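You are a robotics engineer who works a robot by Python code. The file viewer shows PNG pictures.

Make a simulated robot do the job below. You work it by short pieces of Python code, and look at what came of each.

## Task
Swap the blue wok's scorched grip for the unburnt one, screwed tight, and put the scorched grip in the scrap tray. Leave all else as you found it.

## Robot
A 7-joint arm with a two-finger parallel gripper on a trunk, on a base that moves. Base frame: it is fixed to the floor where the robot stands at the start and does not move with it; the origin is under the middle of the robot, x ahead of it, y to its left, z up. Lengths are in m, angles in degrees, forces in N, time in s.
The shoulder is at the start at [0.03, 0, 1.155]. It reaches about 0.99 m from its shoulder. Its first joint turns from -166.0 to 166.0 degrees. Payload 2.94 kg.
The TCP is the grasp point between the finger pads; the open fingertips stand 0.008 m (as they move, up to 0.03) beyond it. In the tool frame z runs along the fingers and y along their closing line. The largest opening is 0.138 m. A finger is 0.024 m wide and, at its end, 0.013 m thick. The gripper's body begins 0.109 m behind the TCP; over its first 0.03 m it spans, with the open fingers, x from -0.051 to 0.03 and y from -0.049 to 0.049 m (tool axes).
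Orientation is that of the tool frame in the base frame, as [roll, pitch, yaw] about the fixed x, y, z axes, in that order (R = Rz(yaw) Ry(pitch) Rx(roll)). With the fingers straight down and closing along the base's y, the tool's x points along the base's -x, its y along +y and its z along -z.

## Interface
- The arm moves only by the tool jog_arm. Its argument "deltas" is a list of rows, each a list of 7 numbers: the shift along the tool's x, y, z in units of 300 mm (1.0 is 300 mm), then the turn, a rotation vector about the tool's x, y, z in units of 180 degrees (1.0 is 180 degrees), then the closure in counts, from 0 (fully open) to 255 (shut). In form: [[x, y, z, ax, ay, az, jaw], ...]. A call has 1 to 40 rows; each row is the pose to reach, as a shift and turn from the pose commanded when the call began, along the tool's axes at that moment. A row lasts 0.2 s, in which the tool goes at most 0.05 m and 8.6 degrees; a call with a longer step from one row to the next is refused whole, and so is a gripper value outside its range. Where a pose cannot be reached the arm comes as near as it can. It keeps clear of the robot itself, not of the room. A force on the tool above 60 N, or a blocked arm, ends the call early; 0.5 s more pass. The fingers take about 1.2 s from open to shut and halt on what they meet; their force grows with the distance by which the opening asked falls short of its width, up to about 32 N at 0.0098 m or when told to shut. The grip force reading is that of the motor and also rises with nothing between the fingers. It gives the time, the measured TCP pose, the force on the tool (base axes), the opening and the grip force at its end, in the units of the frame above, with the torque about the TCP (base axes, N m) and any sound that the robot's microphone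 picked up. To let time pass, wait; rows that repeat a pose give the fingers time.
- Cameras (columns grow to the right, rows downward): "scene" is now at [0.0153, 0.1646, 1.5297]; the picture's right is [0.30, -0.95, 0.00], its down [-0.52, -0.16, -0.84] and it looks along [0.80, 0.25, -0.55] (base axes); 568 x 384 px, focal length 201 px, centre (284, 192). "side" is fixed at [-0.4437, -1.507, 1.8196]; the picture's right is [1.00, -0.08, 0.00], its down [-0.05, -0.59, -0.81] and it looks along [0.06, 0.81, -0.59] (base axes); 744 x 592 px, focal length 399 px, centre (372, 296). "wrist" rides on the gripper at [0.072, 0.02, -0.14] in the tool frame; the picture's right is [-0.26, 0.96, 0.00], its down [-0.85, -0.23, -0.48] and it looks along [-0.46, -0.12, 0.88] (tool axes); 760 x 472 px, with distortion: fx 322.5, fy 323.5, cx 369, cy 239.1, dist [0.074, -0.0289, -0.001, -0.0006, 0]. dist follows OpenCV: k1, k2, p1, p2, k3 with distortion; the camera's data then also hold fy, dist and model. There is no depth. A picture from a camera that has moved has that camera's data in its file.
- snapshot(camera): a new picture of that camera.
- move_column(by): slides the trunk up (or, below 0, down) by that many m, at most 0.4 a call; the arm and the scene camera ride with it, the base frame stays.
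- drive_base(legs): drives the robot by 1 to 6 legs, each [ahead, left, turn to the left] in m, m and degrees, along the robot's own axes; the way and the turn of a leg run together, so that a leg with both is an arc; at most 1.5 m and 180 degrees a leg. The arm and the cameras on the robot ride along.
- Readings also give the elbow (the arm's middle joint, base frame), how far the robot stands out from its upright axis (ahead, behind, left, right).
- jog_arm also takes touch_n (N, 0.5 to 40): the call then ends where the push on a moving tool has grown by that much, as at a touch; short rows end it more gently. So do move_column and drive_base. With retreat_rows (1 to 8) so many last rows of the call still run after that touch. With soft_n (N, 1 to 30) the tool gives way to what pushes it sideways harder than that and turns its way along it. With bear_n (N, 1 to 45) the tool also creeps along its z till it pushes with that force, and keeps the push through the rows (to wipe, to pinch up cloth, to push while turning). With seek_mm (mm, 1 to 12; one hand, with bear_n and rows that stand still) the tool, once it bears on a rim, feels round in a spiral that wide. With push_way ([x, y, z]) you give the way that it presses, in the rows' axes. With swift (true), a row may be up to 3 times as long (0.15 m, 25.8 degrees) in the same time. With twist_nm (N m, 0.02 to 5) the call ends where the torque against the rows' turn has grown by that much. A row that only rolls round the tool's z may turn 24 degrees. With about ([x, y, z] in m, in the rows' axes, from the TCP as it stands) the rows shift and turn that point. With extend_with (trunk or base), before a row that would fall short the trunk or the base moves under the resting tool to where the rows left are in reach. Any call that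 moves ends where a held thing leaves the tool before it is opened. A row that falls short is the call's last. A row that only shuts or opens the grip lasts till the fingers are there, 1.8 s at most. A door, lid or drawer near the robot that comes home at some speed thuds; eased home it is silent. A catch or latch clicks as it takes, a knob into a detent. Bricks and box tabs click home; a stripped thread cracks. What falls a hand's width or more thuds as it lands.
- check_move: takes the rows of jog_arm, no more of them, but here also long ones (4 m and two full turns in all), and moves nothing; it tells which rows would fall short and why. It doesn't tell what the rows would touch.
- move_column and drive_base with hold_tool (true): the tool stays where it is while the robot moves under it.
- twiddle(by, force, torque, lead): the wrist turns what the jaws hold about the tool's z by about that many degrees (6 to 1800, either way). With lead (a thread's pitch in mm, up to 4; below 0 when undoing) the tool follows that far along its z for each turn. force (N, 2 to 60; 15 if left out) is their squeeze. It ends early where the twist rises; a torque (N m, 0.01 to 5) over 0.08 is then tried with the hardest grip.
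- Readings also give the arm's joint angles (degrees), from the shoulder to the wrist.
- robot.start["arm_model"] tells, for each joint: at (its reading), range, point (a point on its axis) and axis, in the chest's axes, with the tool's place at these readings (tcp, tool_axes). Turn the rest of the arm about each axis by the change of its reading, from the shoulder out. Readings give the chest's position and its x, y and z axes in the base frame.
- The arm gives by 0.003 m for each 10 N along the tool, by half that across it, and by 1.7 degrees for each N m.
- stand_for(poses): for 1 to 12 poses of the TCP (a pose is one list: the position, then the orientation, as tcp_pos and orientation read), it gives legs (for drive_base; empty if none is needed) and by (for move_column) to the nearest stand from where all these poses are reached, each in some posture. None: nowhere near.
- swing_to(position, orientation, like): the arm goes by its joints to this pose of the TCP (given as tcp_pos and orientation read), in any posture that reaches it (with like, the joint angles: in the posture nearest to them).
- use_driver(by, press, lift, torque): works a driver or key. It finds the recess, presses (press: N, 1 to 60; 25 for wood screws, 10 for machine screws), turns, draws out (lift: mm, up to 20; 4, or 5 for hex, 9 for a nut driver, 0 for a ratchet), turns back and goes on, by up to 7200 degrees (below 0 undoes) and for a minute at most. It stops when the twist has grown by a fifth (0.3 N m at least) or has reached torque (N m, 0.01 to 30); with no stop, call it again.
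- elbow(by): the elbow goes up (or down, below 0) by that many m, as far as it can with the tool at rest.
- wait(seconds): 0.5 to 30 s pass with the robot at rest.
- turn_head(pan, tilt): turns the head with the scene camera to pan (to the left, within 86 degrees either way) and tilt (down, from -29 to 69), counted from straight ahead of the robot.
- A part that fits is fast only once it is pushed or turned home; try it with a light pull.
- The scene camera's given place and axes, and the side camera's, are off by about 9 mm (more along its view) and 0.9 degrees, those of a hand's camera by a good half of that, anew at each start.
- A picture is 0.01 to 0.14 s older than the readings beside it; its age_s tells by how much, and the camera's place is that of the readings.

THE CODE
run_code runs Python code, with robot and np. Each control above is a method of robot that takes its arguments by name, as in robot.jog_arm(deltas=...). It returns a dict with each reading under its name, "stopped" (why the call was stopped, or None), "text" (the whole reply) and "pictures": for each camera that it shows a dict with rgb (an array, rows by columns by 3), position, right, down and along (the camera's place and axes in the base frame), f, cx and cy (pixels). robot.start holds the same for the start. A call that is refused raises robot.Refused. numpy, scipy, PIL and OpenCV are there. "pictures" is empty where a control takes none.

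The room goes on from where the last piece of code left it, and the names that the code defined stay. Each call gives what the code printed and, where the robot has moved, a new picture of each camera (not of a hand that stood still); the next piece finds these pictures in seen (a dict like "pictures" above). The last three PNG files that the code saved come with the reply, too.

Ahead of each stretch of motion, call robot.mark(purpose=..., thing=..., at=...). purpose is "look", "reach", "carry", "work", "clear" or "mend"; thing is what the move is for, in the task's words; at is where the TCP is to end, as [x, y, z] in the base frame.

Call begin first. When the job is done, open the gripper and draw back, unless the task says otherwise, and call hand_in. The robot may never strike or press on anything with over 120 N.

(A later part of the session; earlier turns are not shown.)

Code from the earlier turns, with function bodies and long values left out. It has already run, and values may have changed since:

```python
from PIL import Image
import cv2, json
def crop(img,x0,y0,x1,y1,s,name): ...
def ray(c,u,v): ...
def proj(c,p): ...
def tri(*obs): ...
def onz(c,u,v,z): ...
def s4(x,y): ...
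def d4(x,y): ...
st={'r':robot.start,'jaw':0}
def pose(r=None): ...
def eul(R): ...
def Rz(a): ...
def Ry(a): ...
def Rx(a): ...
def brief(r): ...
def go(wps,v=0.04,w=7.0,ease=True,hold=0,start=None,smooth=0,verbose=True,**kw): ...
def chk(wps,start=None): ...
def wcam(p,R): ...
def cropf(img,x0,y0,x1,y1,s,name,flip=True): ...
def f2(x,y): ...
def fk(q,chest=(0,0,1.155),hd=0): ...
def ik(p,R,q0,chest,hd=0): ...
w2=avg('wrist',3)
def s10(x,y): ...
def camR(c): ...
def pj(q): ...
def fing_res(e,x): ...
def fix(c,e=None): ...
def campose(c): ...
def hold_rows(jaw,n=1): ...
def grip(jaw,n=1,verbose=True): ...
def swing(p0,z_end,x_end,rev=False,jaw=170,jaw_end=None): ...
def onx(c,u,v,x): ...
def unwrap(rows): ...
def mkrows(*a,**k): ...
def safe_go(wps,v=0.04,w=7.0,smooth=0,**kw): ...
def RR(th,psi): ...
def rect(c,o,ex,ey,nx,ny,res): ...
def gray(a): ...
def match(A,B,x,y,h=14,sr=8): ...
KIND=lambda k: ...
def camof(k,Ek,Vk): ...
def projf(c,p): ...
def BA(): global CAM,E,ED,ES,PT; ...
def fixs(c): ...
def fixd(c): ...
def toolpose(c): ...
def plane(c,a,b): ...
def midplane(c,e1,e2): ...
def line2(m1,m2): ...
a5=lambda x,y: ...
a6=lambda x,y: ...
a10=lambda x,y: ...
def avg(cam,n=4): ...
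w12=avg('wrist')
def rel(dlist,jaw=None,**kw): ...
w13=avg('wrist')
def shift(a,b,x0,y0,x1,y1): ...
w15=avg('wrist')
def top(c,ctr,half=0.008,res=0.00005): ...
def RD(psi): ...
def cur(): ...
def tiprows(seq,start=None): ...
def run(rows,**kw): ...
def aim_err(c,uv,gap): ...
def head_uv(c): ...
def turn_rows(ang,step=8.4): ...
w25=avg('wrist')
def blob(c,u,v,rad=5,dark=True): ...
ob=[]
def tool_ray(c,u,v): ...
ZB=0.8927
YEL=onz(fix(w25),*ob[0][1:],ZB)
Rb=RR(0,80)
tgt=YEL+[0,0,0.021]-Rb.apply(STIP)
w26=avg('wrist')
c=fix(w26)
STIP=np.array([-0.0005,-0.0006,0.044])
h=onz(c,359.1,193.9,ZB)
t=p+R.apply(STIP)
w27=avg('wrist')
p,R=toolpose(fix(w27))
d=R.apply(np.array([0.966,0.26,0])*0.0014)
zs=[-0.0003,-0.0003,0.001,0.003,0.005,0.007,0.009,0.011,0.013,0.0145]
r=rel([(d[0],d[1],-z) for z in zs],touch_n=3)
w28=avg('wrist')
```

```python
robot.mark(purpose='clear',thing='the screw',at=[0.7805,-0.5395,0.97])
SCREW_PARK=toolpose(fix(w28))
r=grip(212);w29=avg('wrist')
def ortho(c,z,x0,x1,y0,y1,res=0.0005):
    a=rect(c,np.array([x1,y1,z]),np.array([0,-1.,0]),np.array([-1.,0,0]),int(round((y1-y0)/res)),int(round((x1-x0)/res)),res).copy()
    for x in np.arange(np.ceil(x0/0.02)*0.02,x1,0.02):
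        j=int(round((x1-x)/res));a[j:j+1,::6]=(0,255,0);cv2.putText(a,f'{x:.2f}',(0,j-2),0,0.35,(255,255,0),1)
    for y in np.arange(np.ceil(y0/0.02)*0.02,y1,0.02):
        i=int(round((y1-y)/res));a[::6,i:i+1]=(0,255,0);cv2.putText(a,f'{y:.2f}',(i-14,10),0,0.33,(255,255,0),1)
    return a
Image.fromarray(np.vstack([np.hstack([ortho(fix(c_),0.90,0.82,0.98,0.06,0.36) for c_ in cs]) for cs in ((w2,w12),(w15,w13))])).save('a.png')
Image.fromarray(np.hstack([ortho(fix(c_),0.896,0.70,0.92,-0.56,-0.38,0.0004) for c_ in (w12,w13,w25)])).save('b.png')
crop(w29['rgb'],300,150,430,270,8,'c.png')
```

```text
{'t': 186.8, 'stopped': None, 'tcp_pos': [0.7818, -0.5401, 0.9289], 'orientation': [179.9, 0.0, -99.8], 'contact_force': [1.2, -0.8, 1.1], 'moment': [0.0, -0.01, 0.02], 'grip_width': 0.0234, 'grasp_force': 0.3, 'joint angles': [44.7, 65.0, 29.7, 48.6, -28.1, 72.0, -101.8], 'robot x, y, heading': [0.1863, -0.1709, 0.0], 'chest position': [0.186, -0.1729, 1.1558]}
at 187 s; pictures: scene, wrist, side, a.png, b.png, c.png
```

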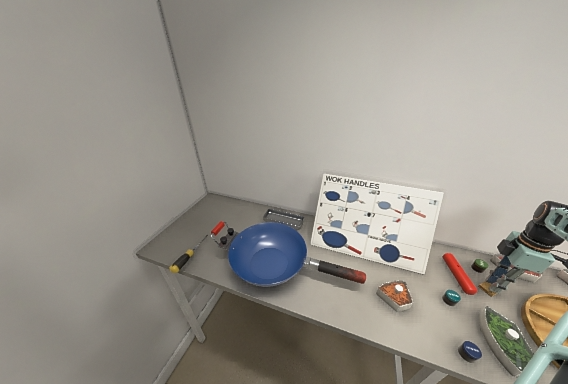

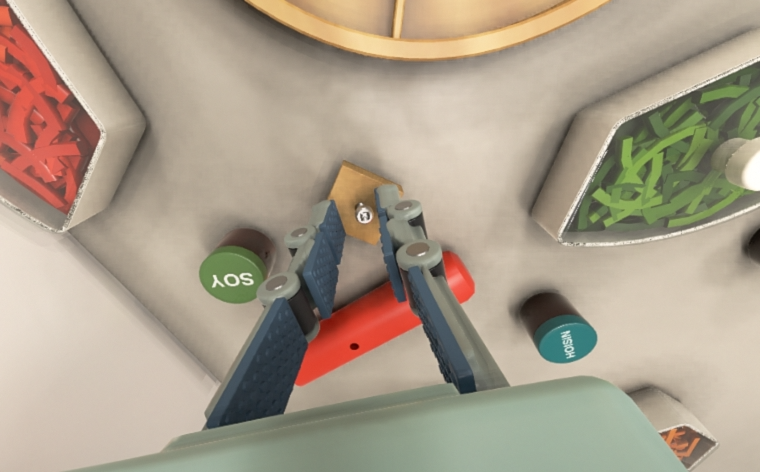

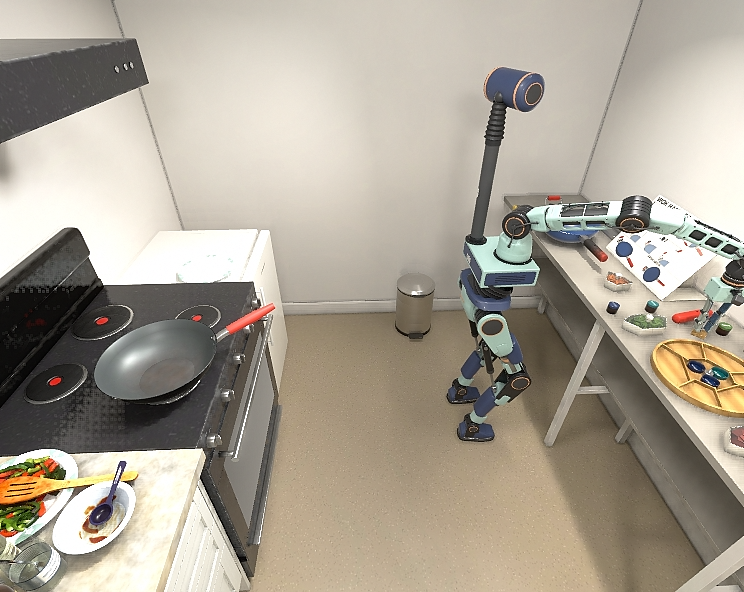

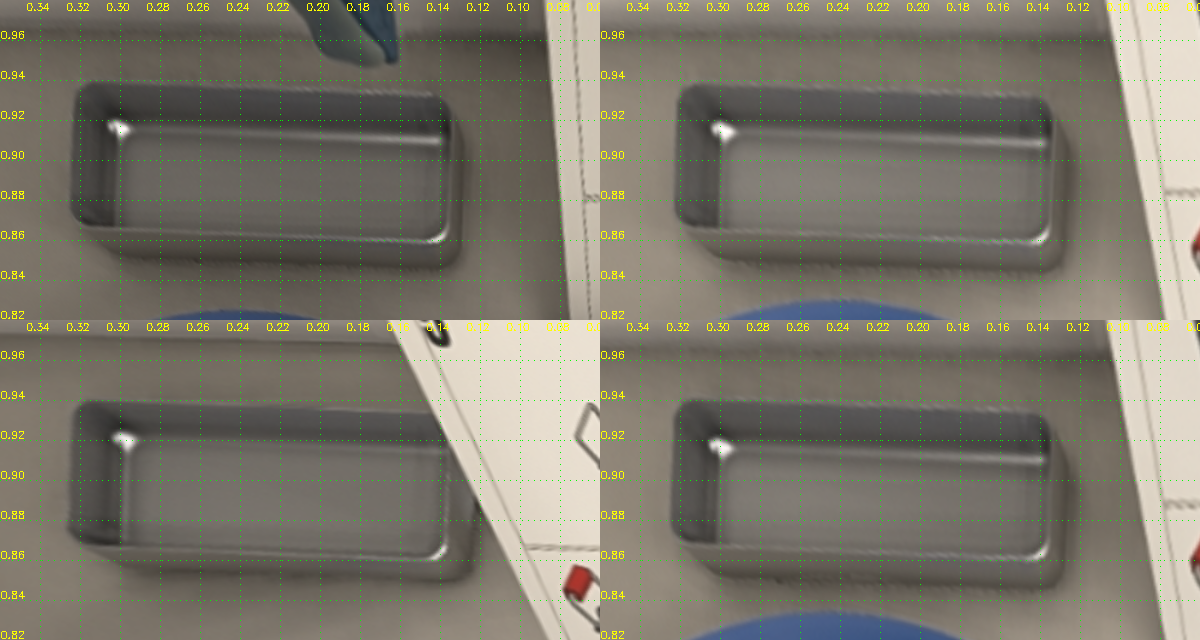

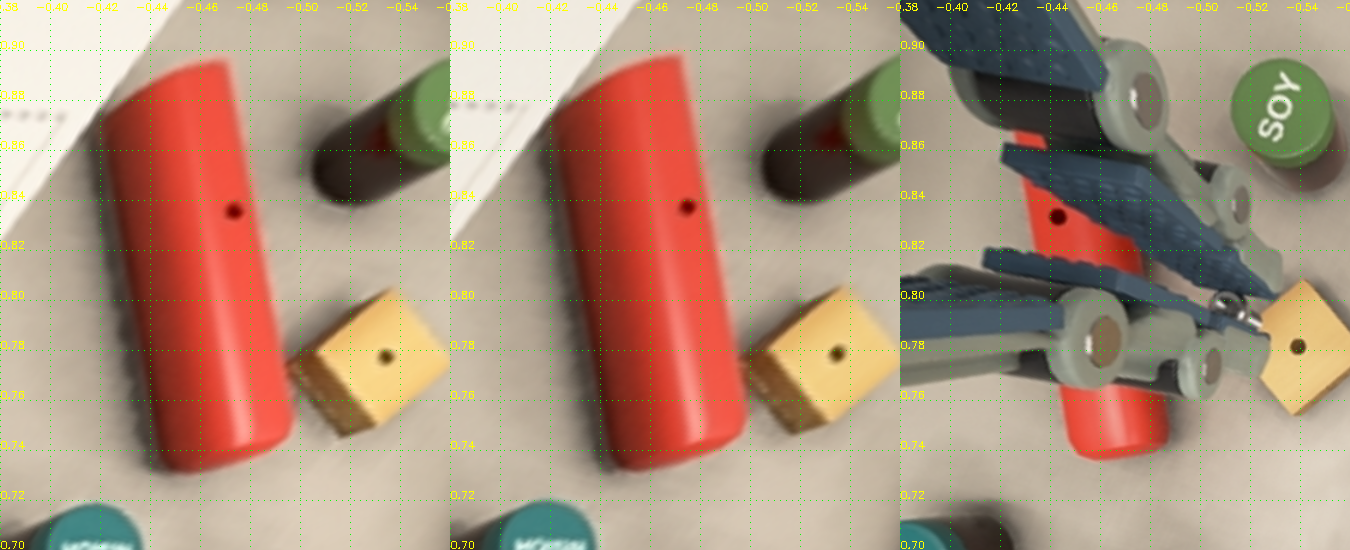

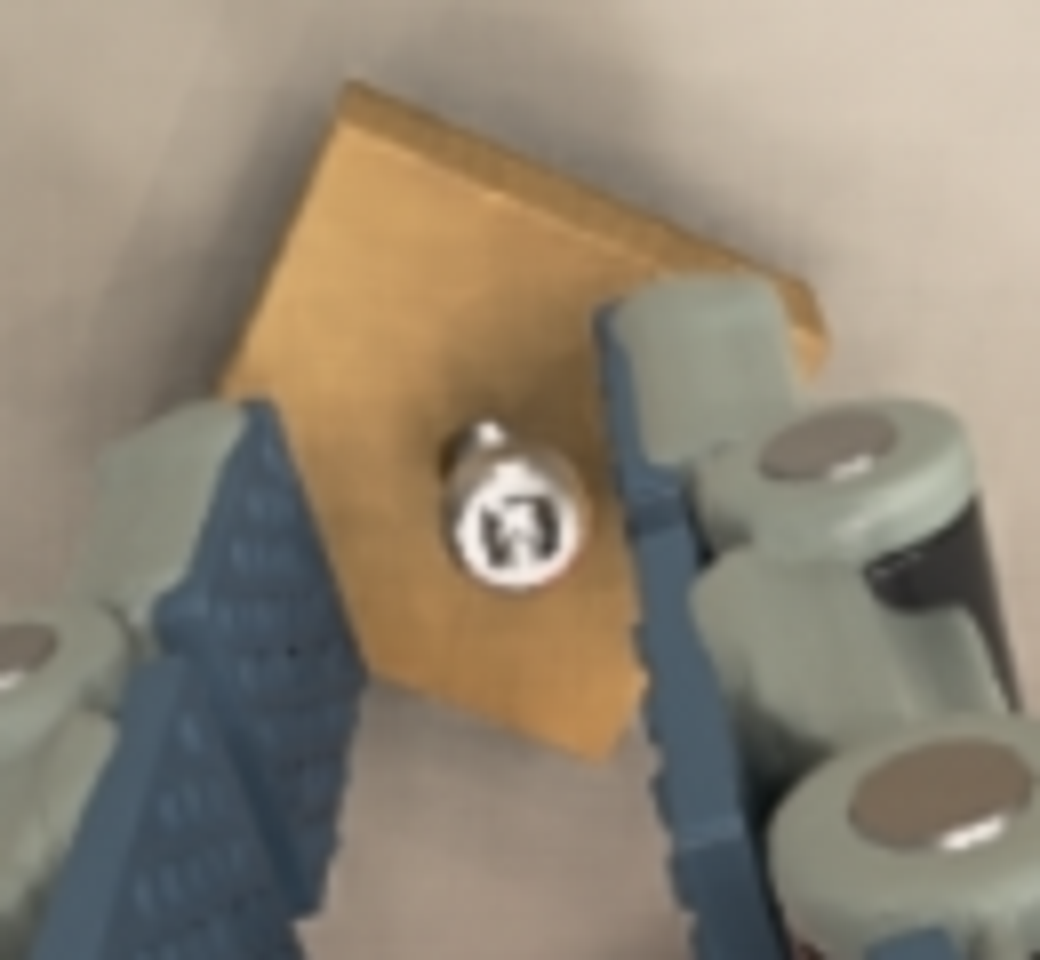

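```python
p,R=cur();RG=RR(0,88.5)
robot.mark(purpose='reach',thing='the scorched grip',at=[0.6435,-0.056,0.9696])
wps=[(p+[0,0,0.05],R,205),((0.745,-0.42,1.04),RR(0,83),180),((0.66,-0.14,1.05),RG,155),((0.6435,-0.056,1.04),RG,155),((0.6435,-0.056,1.012),RG,155)]
r=safe_go(wps,0.04,7,smooth=1.0,start=(p,R))
w30=avg('wrist');s30=avg('scene')
Image.fromarray(ortho(fix(w30),0.9486,0.60,0.69,-0.15,0.10,0.0002)).save('a.png')
```

```text
17 every row is in reach
t: 190.5
tcp_pos: [0.6445, -0.0556, 1.0107]
orientation: [-179.9, -0.4, -91.7]
contact_force: [0.3, 0.0, 0.4]
moment: [0.0, 0.0, 0.03]
grip_width: 0.0535
grasp_force: 0.0
joint angles: [18.5, 25.2, 41.8, 110.2, -21.5, 52.5, -54.3]
elbow: [0.3891, -0.2081, 1.4731]
joints allow a turn about the tool's z of: [250.0, -150.0]
trunk travel left (down, up): [-0.376, 0.078]
robot x, y, heading: [0.1863, -0.1709, 0.0]
stands out: [0.511, 0.283, 0.283, 0.283]
chest position: [0.186, -0.1729, 1.1557]
chest axes: [[1.0, 0.0016, 0.0], [-0.0016, 1.0, 0.0], [0.0, 0.0, 1.0]]
head pan, tilt: [17.3, 33.0]
at 191 s; pictures: scene, wrist, side, a.png
```

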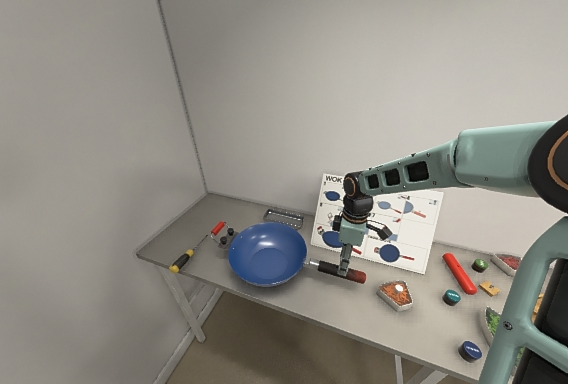

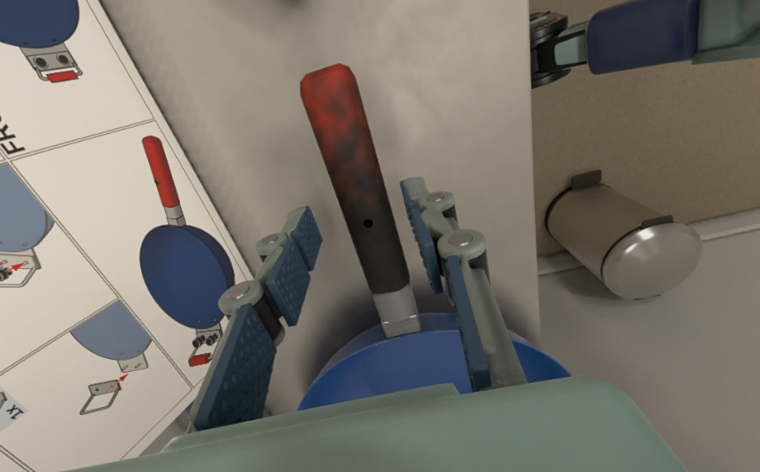

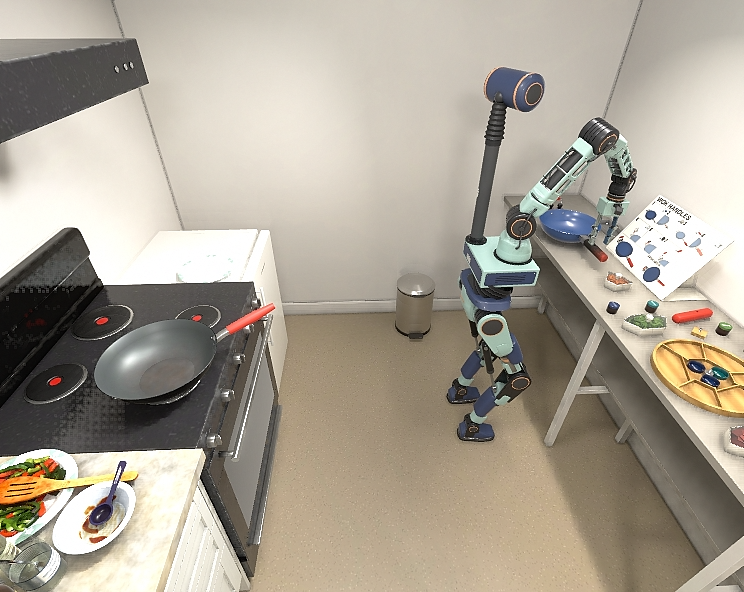

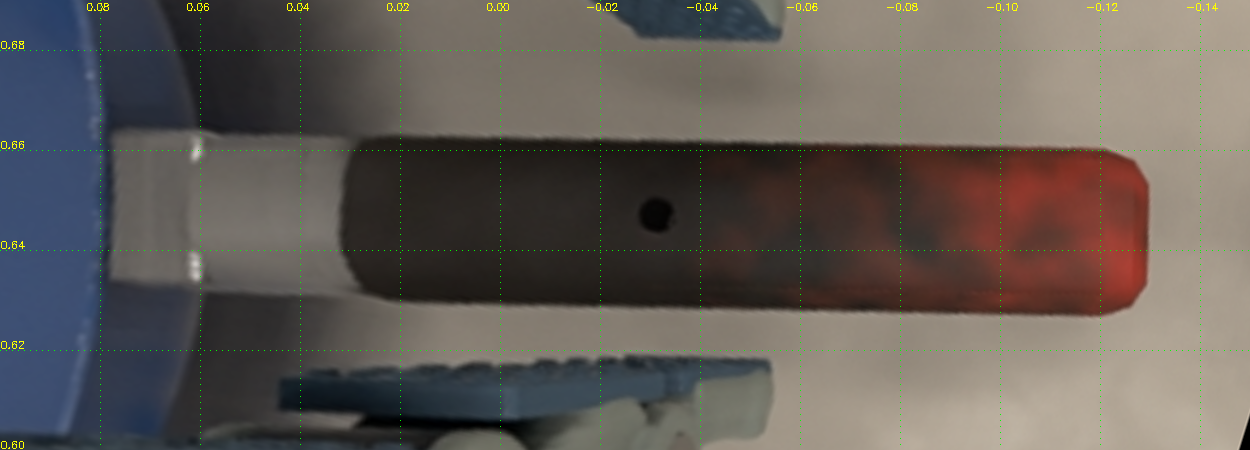

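```python
p,R=toolpose(fix(w30));print(p,eul(R));RG=RR(0,88.85)
r=go([((0.6449,-0.055,0.9696),RG,170)],0.018,7,start=(p,R),verbose=False);brief(r)
r=grip(255)
w31=avg('wrist');s31=avg('scene');G_OLD=toolpose(fix(w31));print(G_OLD[0],eul(G_OLD[1]))
AX=Rz(-1.15).apply([0,1,0])
robot.mark(purpose='work',thing='pull the scorched grip off the tang',at=list(G_OLD[0]-AX*0.085))
r=rel([-AX*s for s in (0.001,0.003,0.006,0.010,0.015,0.020,0.025,0.030)],touch_n=8);print(r['text'])
w32=avg('wrist');s32=avg('scene')
print('helper',shift(s30,s32,208,218,240,252),'sheet',shift(s30,s32,400,186,440,215))
Image.fromarray(ortho(fix(w32),0.9486,0.60,0.69,-0.17,0.10,0.0002)).save('a.png')
```

```text
[ 0.6447 -0.0545  1.0097] [-179.9623   -0.4603  -91.7553]
{'t': 192.3, 'stopped': None, 'tcp_pos': [0.6455, -0.0537, 0.971], 'orientation': [-179.9, 0.5, -90.8], 'contact_force': [-0.5, -0.6, -0.7], 'moment': [0.03, 0.03, -0.01], 'grip_width': 0.0462, 'grasp_force': 0.3, 'joint angles': [17.8, 29.3, 40.5, 112.5, -25.2, 46.9, -52.5], 'robot x, y, heading': [0.1863, -0.1709, 0.0], 'chest position': [0.186, -0.1728, 1.1561]}
{'t': 193.0, 'stopped': None, 'tcp_pos': [0.6456, -0.0537, 0.9711], 'orientation': [-179.9, 0.5, -90.8], 'contact_force': [-0.5, -0.2, 0.2], 'moment': [0.02, 0.0, 0.03], 'grip_width': 0.0327, 'grasp_force': 32.0, 'joint angles': [17.8, 29.3, 40.5, 112.5, -25.2, 46.9, -52.5], 'robot x, y, heading': [0.1863, -0.1709, 0.0], 'chest position': [0.186, -0.1729, 1.1561]}
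[ 0.6448 -0.0551  0.971 ] [-179.9193    0.5103  -90.9737]
t: 195.0
tcp_pos: [0.644, -0.0852, 0.9704]
orientation: [-179.9, 0.6, -90.8]
contact_force: [-1.4, 0.4, 0.5]
moment: [0.03, 0.02, 0.04]
grip_width: 0.0327
grasp_force: 31.5
joint angles: [22.2, 28.3, 40.5, 114.0, -24.5, 46.2, -56.8]
elbow: [0.4059, -0.2252, 1.463]
joints allow a turn about the tool's z of: [300.0, -150.0]
trunk travel left (down, up): [-0.376, 0.078]
robot x, y, heading: [0.1863, -0.1709, 0.0]
stands out: [0.511, 0.283, 0.283, 0.283]
chest position: [0.1859, -0.1729, 1.1561]
chest axes: [[1.0, 0.0016, 0.0001], [-0.0016, 1.0, 0.0001], [-0.0001, -0.0001, 1.0]]
head pan, tilt: [17.3, 33.0]
helper [0.09 0.01] sheet [-0.05  1.77]
at 195 s; pictures: scene, wrist, side, a.png
```

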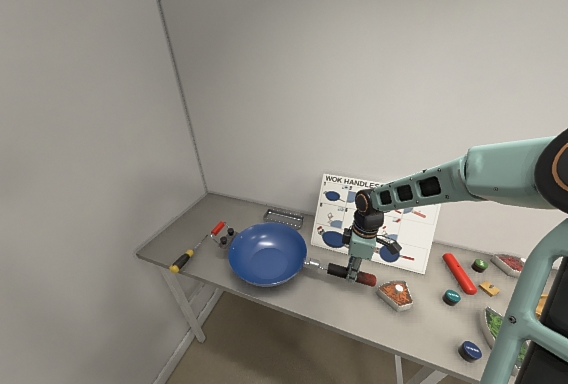

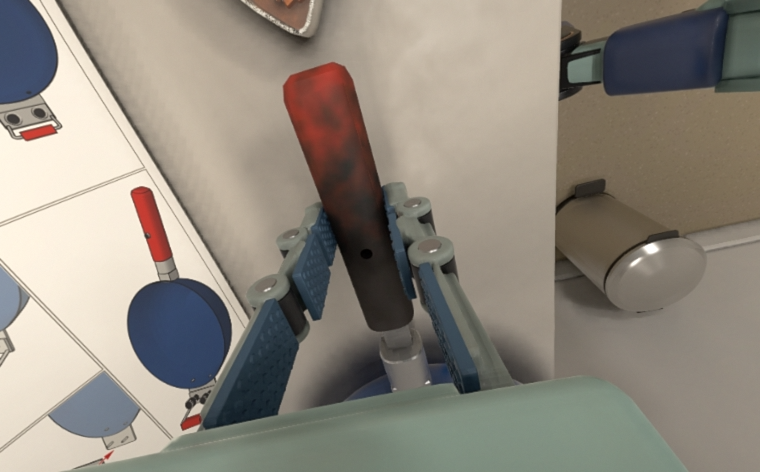

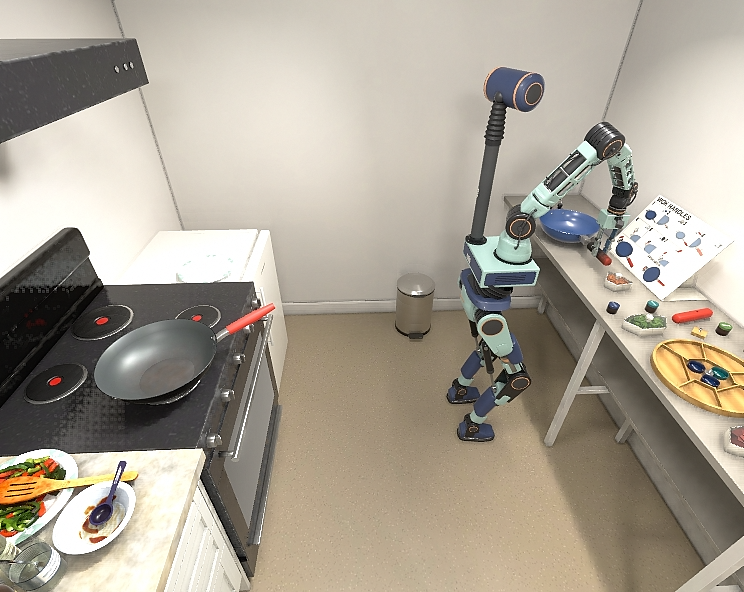

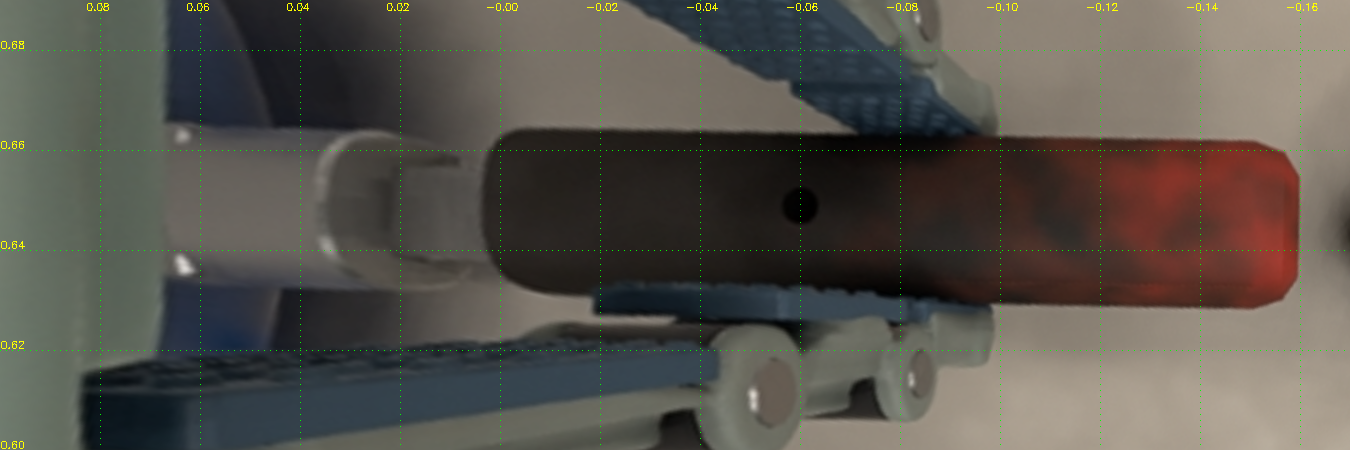

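```python
r=rel([-AX*s for s in (0.004,0.009,0.014,0.019,0.024,0.029,0.034,0.039,0.044,0.048)],touch_n=6);brief(r)
w33=avg('wrist');s33=avg('scene');print(toolpose(fix(w33))[0])
print('helper',shift(s30,s33,208,218,240,252))
Image.fromarray(ortho(fix(w33),0.9486,0.60,0.69,-0.25,0.04,0.0002)).save('a.png')
crop(s33['rgb'],295,240,425,320,9,'b.png')
crop(w33['rgb'],340,290,460,400,8,'c.png')
```

```text
{'t': 197.3, 'stopped': None, 'tcp_pos': [0.6419, -0.1331, 0.9705], 'orientation': [-179.9, 0.6, -90.8], 'contact_force': [-0.3, -0.1, 0.0], 'moment': [0.0, -0.01, 0.0], 'grip_width': 0.0327, 'grasp_force': 31.5, 'joint angles': [28.5, 27.1, 40.2, 115.7, -23.7, 45.2, -63.5], 'robot x, y, heading': [0.1863, -0.1709, 0.0], 'chest position': [0.186, -0.173, 1.156]}
[ 0.6425 -0.1343  0.969 ]
helper [0.07 0.07]
at 197 s; pictures: scene, wrist, side, a.png, b.png, c.png
```

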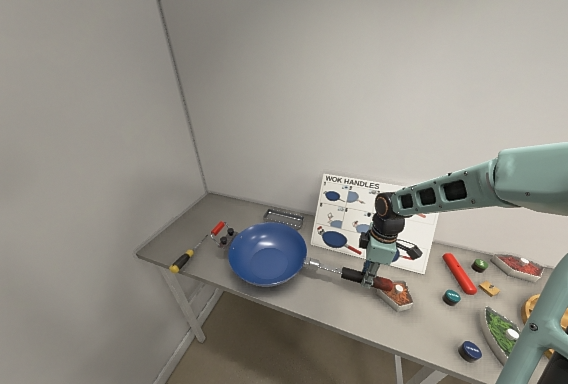

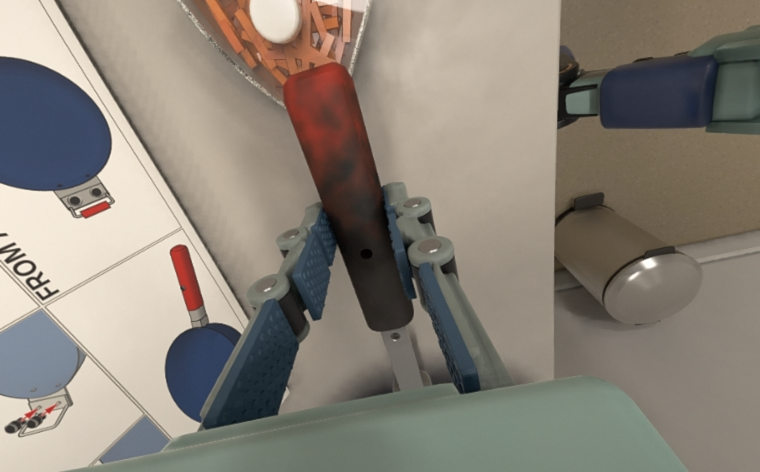

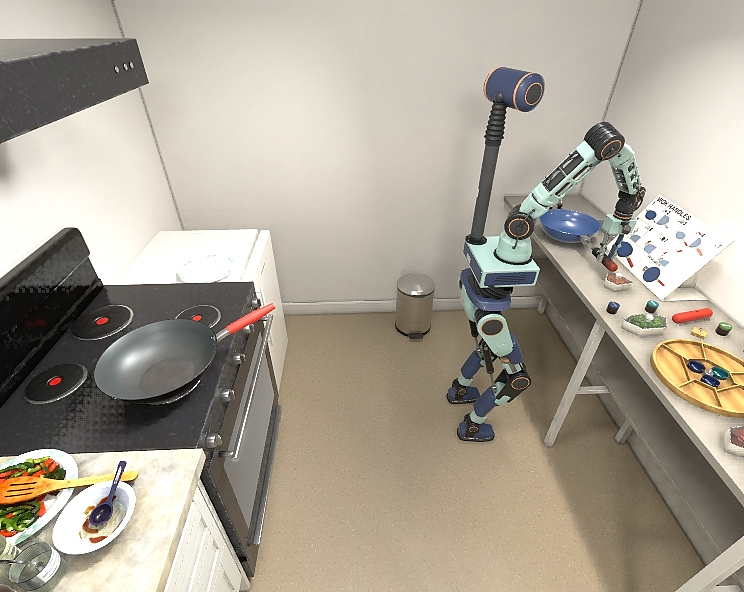

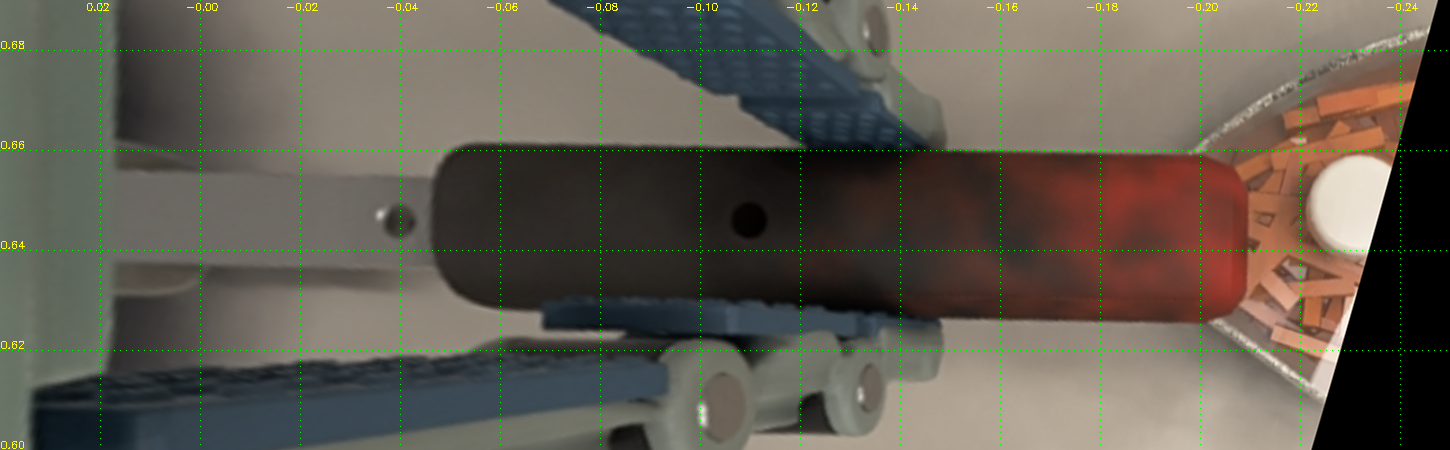

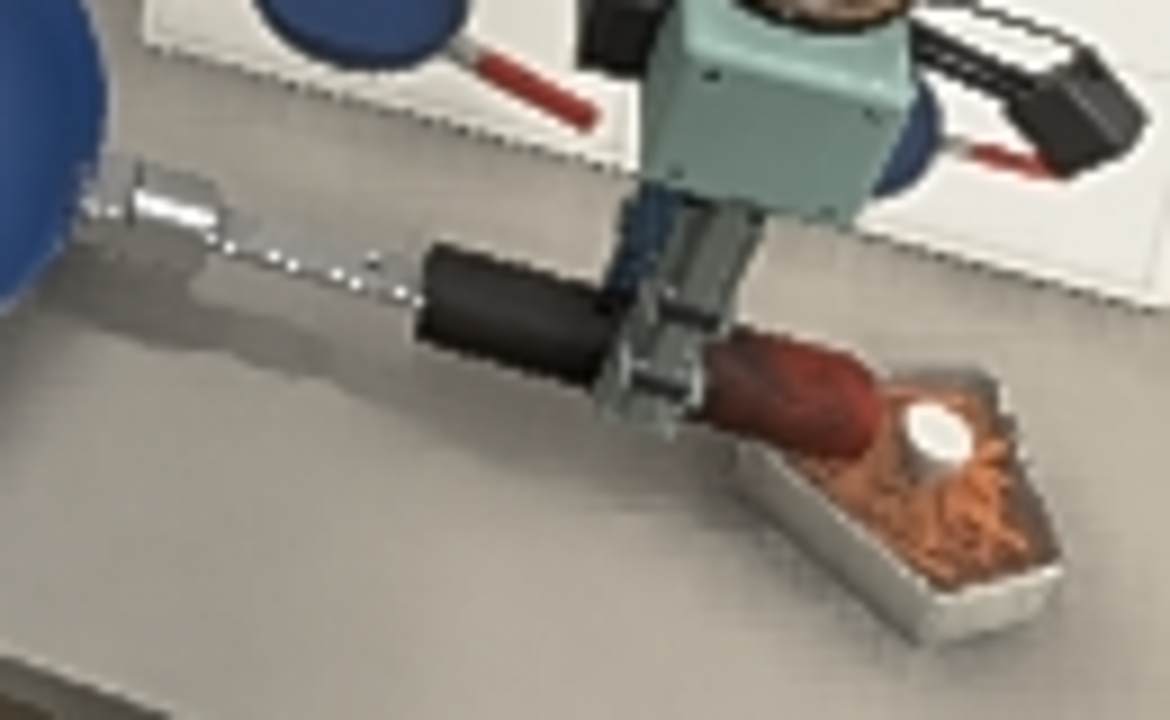

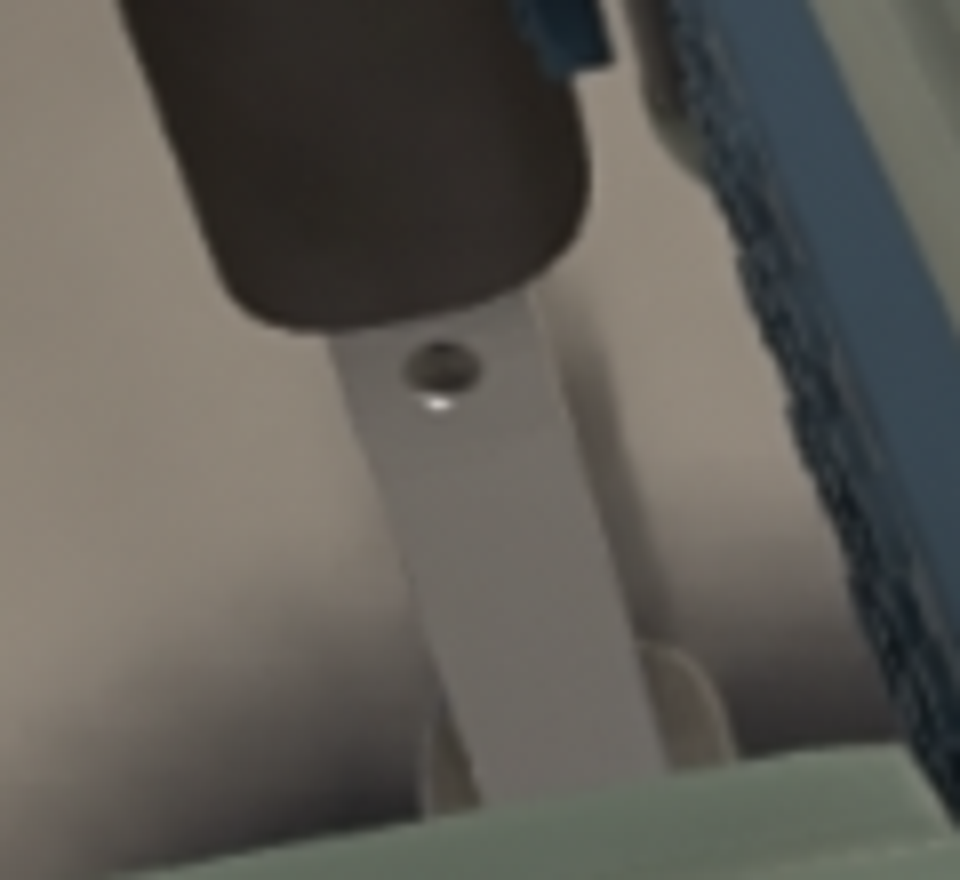

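```python
r=rel([-AX*s+[0,0,0.0003] for s in (0.003,0.006,0.009,0.011)],touch_n=3);brief(r)
w34=avg('wrist');s34=avg('scene',8);d34=avg('side',8);print(toolpose(fix(w34))[0])
Image.fromarray(ortho(fix(w34),0.9486,0.60,0.69,-0.25,0.04,0.0002)).save('a.png')
crop(s34['rgb'],315,250,375,295,20,'b.png')
crop(w34['rgb'],340,290,460,400,8,'c.png')
```

```text
{'t': 198.4, 'stopped': None, 'tcp_pos': [0.6425, -0.1442, 0.971], 'orientation': [-179.9, 0.5, -90.8], 'contact_force': [0.0, 0.7, -0.2], 'moment': [0.02, 0.01, 0.02], 'grip_width': 0.0327, 'grasp_force': 31.5, 'joint angles': [29.9, 26.8, 40.2, 115.8, -23.5, 45.3, -65.1], 'robot x, y, heading': [0.1863, -0.1709, 0.0], 'chest position': [0.186, -0.173, 1.1561]}
[ 0.6422 -0.1446  0.9698]
at 198 s; pictures: scene, wrist, side, a.png, b.png, c.png
```

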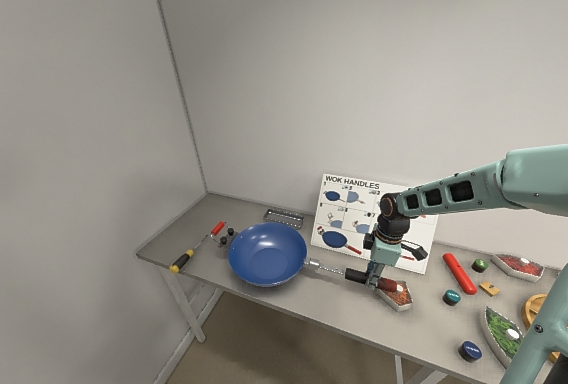

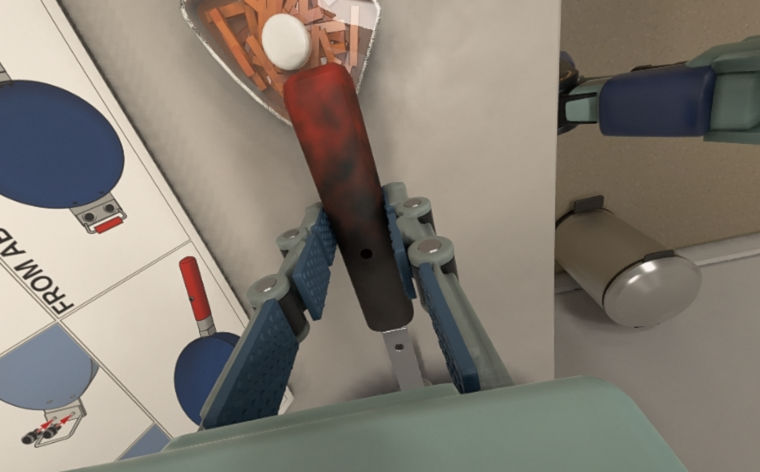

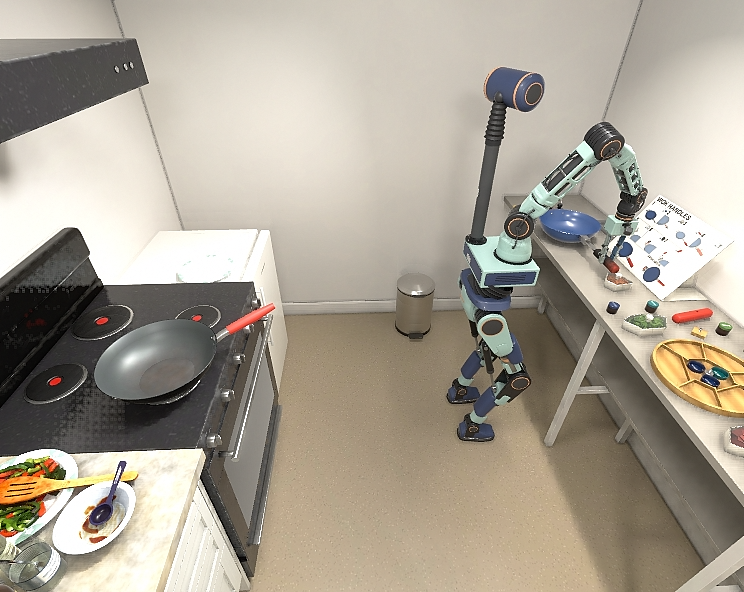

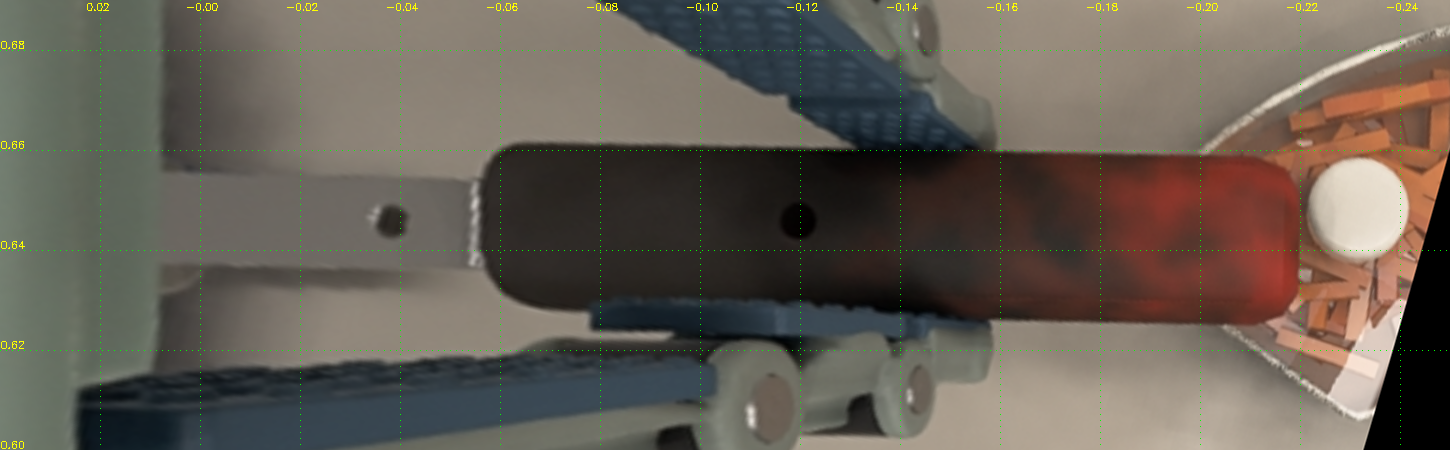

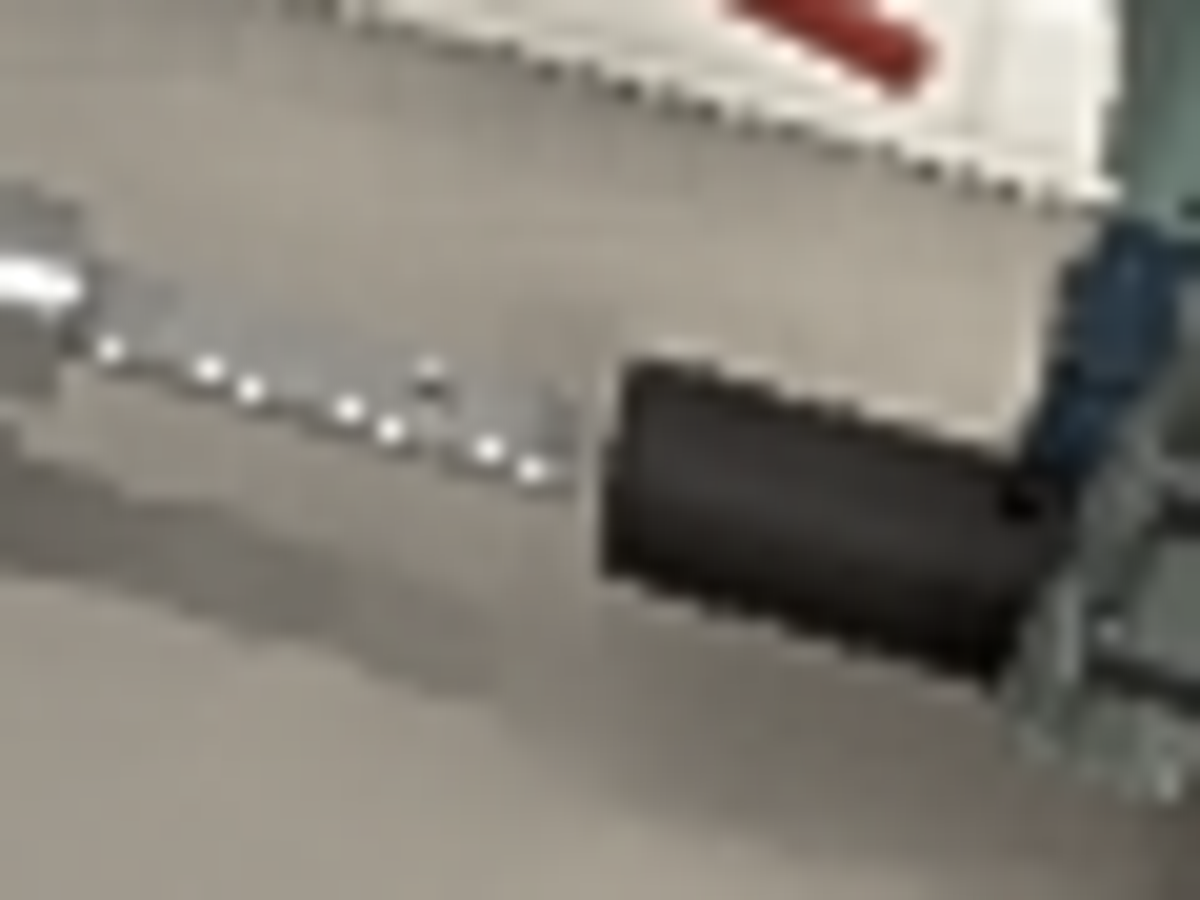

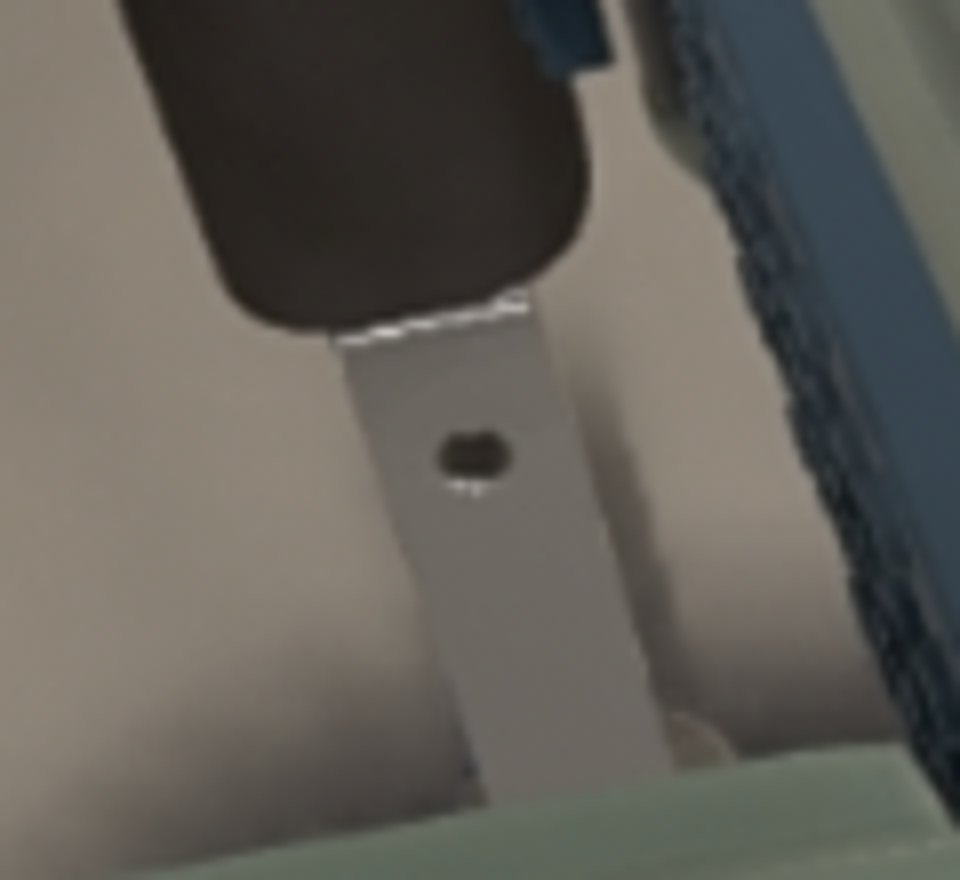

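```python
OFF=toolpose(fix(w34))
robot.mark(purpose='carry',thing='the scorched grip, to the scrap tray',at=[0.899,0.229,0.92])
p,R=OFF
r=go([(p+[0,0.003,0.02],R,255),(p+[0.01,0.01,0.07],R,255)],0.025,7,start=OFF,verbose=False,smooth=0.4);brief(r)
w35=avg('wrist');s35=avg('scene',8)
r=robot.drive_base(legs=[[0.005,0.30,0]]);st['r']=r;print(r['text'])
RTR=Ry(-4)*RR(0,88.3)
wps=[((0.80,0.205,1.04),Ry(-2)*RR(0,88.5),255),((0.893,0.229,1.02),RTR,255),((0.8975,0.229,0.96),RTR,255)]
r=safe_go(wps,0.035,7,smooth=0.8,start=cur())
w36=avg('wrist');s36=avg('scene')
Image.fromarray(ortho(fix(w36),0.90,0.82,0.98,0.08,0.38,0.00025)).save('a.png')
crop(w35['rgb'],340,240,480,400,6,'b.png')
```

```text
{'t': 199.8, 'stopped': None, 'tcp_pos': [0.6532, -0.133, 1.0406], 'orientation': [-179.9, 0.5, -90.8], 'contact_force': [0.3, -0.3, -0.8], 'moment': [-0.03, 0.0, 0.01], 'grip_width': 0.0327, 'grasp_force': 31.9, 'joint angles': [31.8, 21.3, 43.9, 109.8, -17.2, 55.5, -69.0], 'robot x, y, heading': [0.1863, -0.1709, 0.0], 'chest position': [0.186, -0.1728, 1.156]}
t: 203.0
tcp_pos: [0.6564, 0.1573, 1.0393]
orientation: [-179.9, 0.5, -91.1]
contact_force: [0.0, 0.8, -1.2]
moment: [-0.03, -0.06, 0.03]
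grip_width: 0.0327
grasp_force: 31.6
joint angles: [31.8, 21.3, 43.9, 109.9, -17.3, 55.4, -69.0]
elbow: [0.3621, 0.0601, 1.4852]
trunk travel left (down, up): [-0.376, 0.078]
robot x, y, heading: [0.1925, 0.1222, 0.1]
stands out: [0.514, 0.283, 0.283, 0.283]
chest position: [0.1897, 0.1214, 1.1568]
chest axes: [[1.0, -0.0014, -0.0001], [0.0014, 1.0, 0.0001], [0.0001, -0.0001, 1.0]]
head pan, tilt: [17.3, 33.0]
11 every row is in reach
t: 205.6
tcp_pos: [0.8998, 0.2288, 0.96]
orientation: [-176.0, 0.0, -91.6]
contact_force: [0.1, 0.5, -1.1]
moment: [0.02, 0.0, 0.0]
grip_width: 0.0327
grasp_force: 31.8
joint angles: [3.5, 62.2, 32.2, 50.1, -31.0, 70.5, -66.4]
elbow: [0.5534, 0.1169, 1.2978]
joints allow a turn about the tool's z of: [260.0, -110.0]
trunk travel left (down, up): [-0.376, 0.078]
robot x, y, heading: [0.1925, 0.1224, 0.1]
stands out: [0.748, 0.283, 0.283, 0.283]
chest position: [0.1897, 0.1217, 1.1568]
chest axes: [[1.0, -0.0014, -0.0001], [0.0014, 1.0, 0.0], [0.0001, 0.0, 1.0]]
head pan, tilt: [17.3, 33.0]
at 206 s; pictures: scene, wrist, side, a.png, b.png
```

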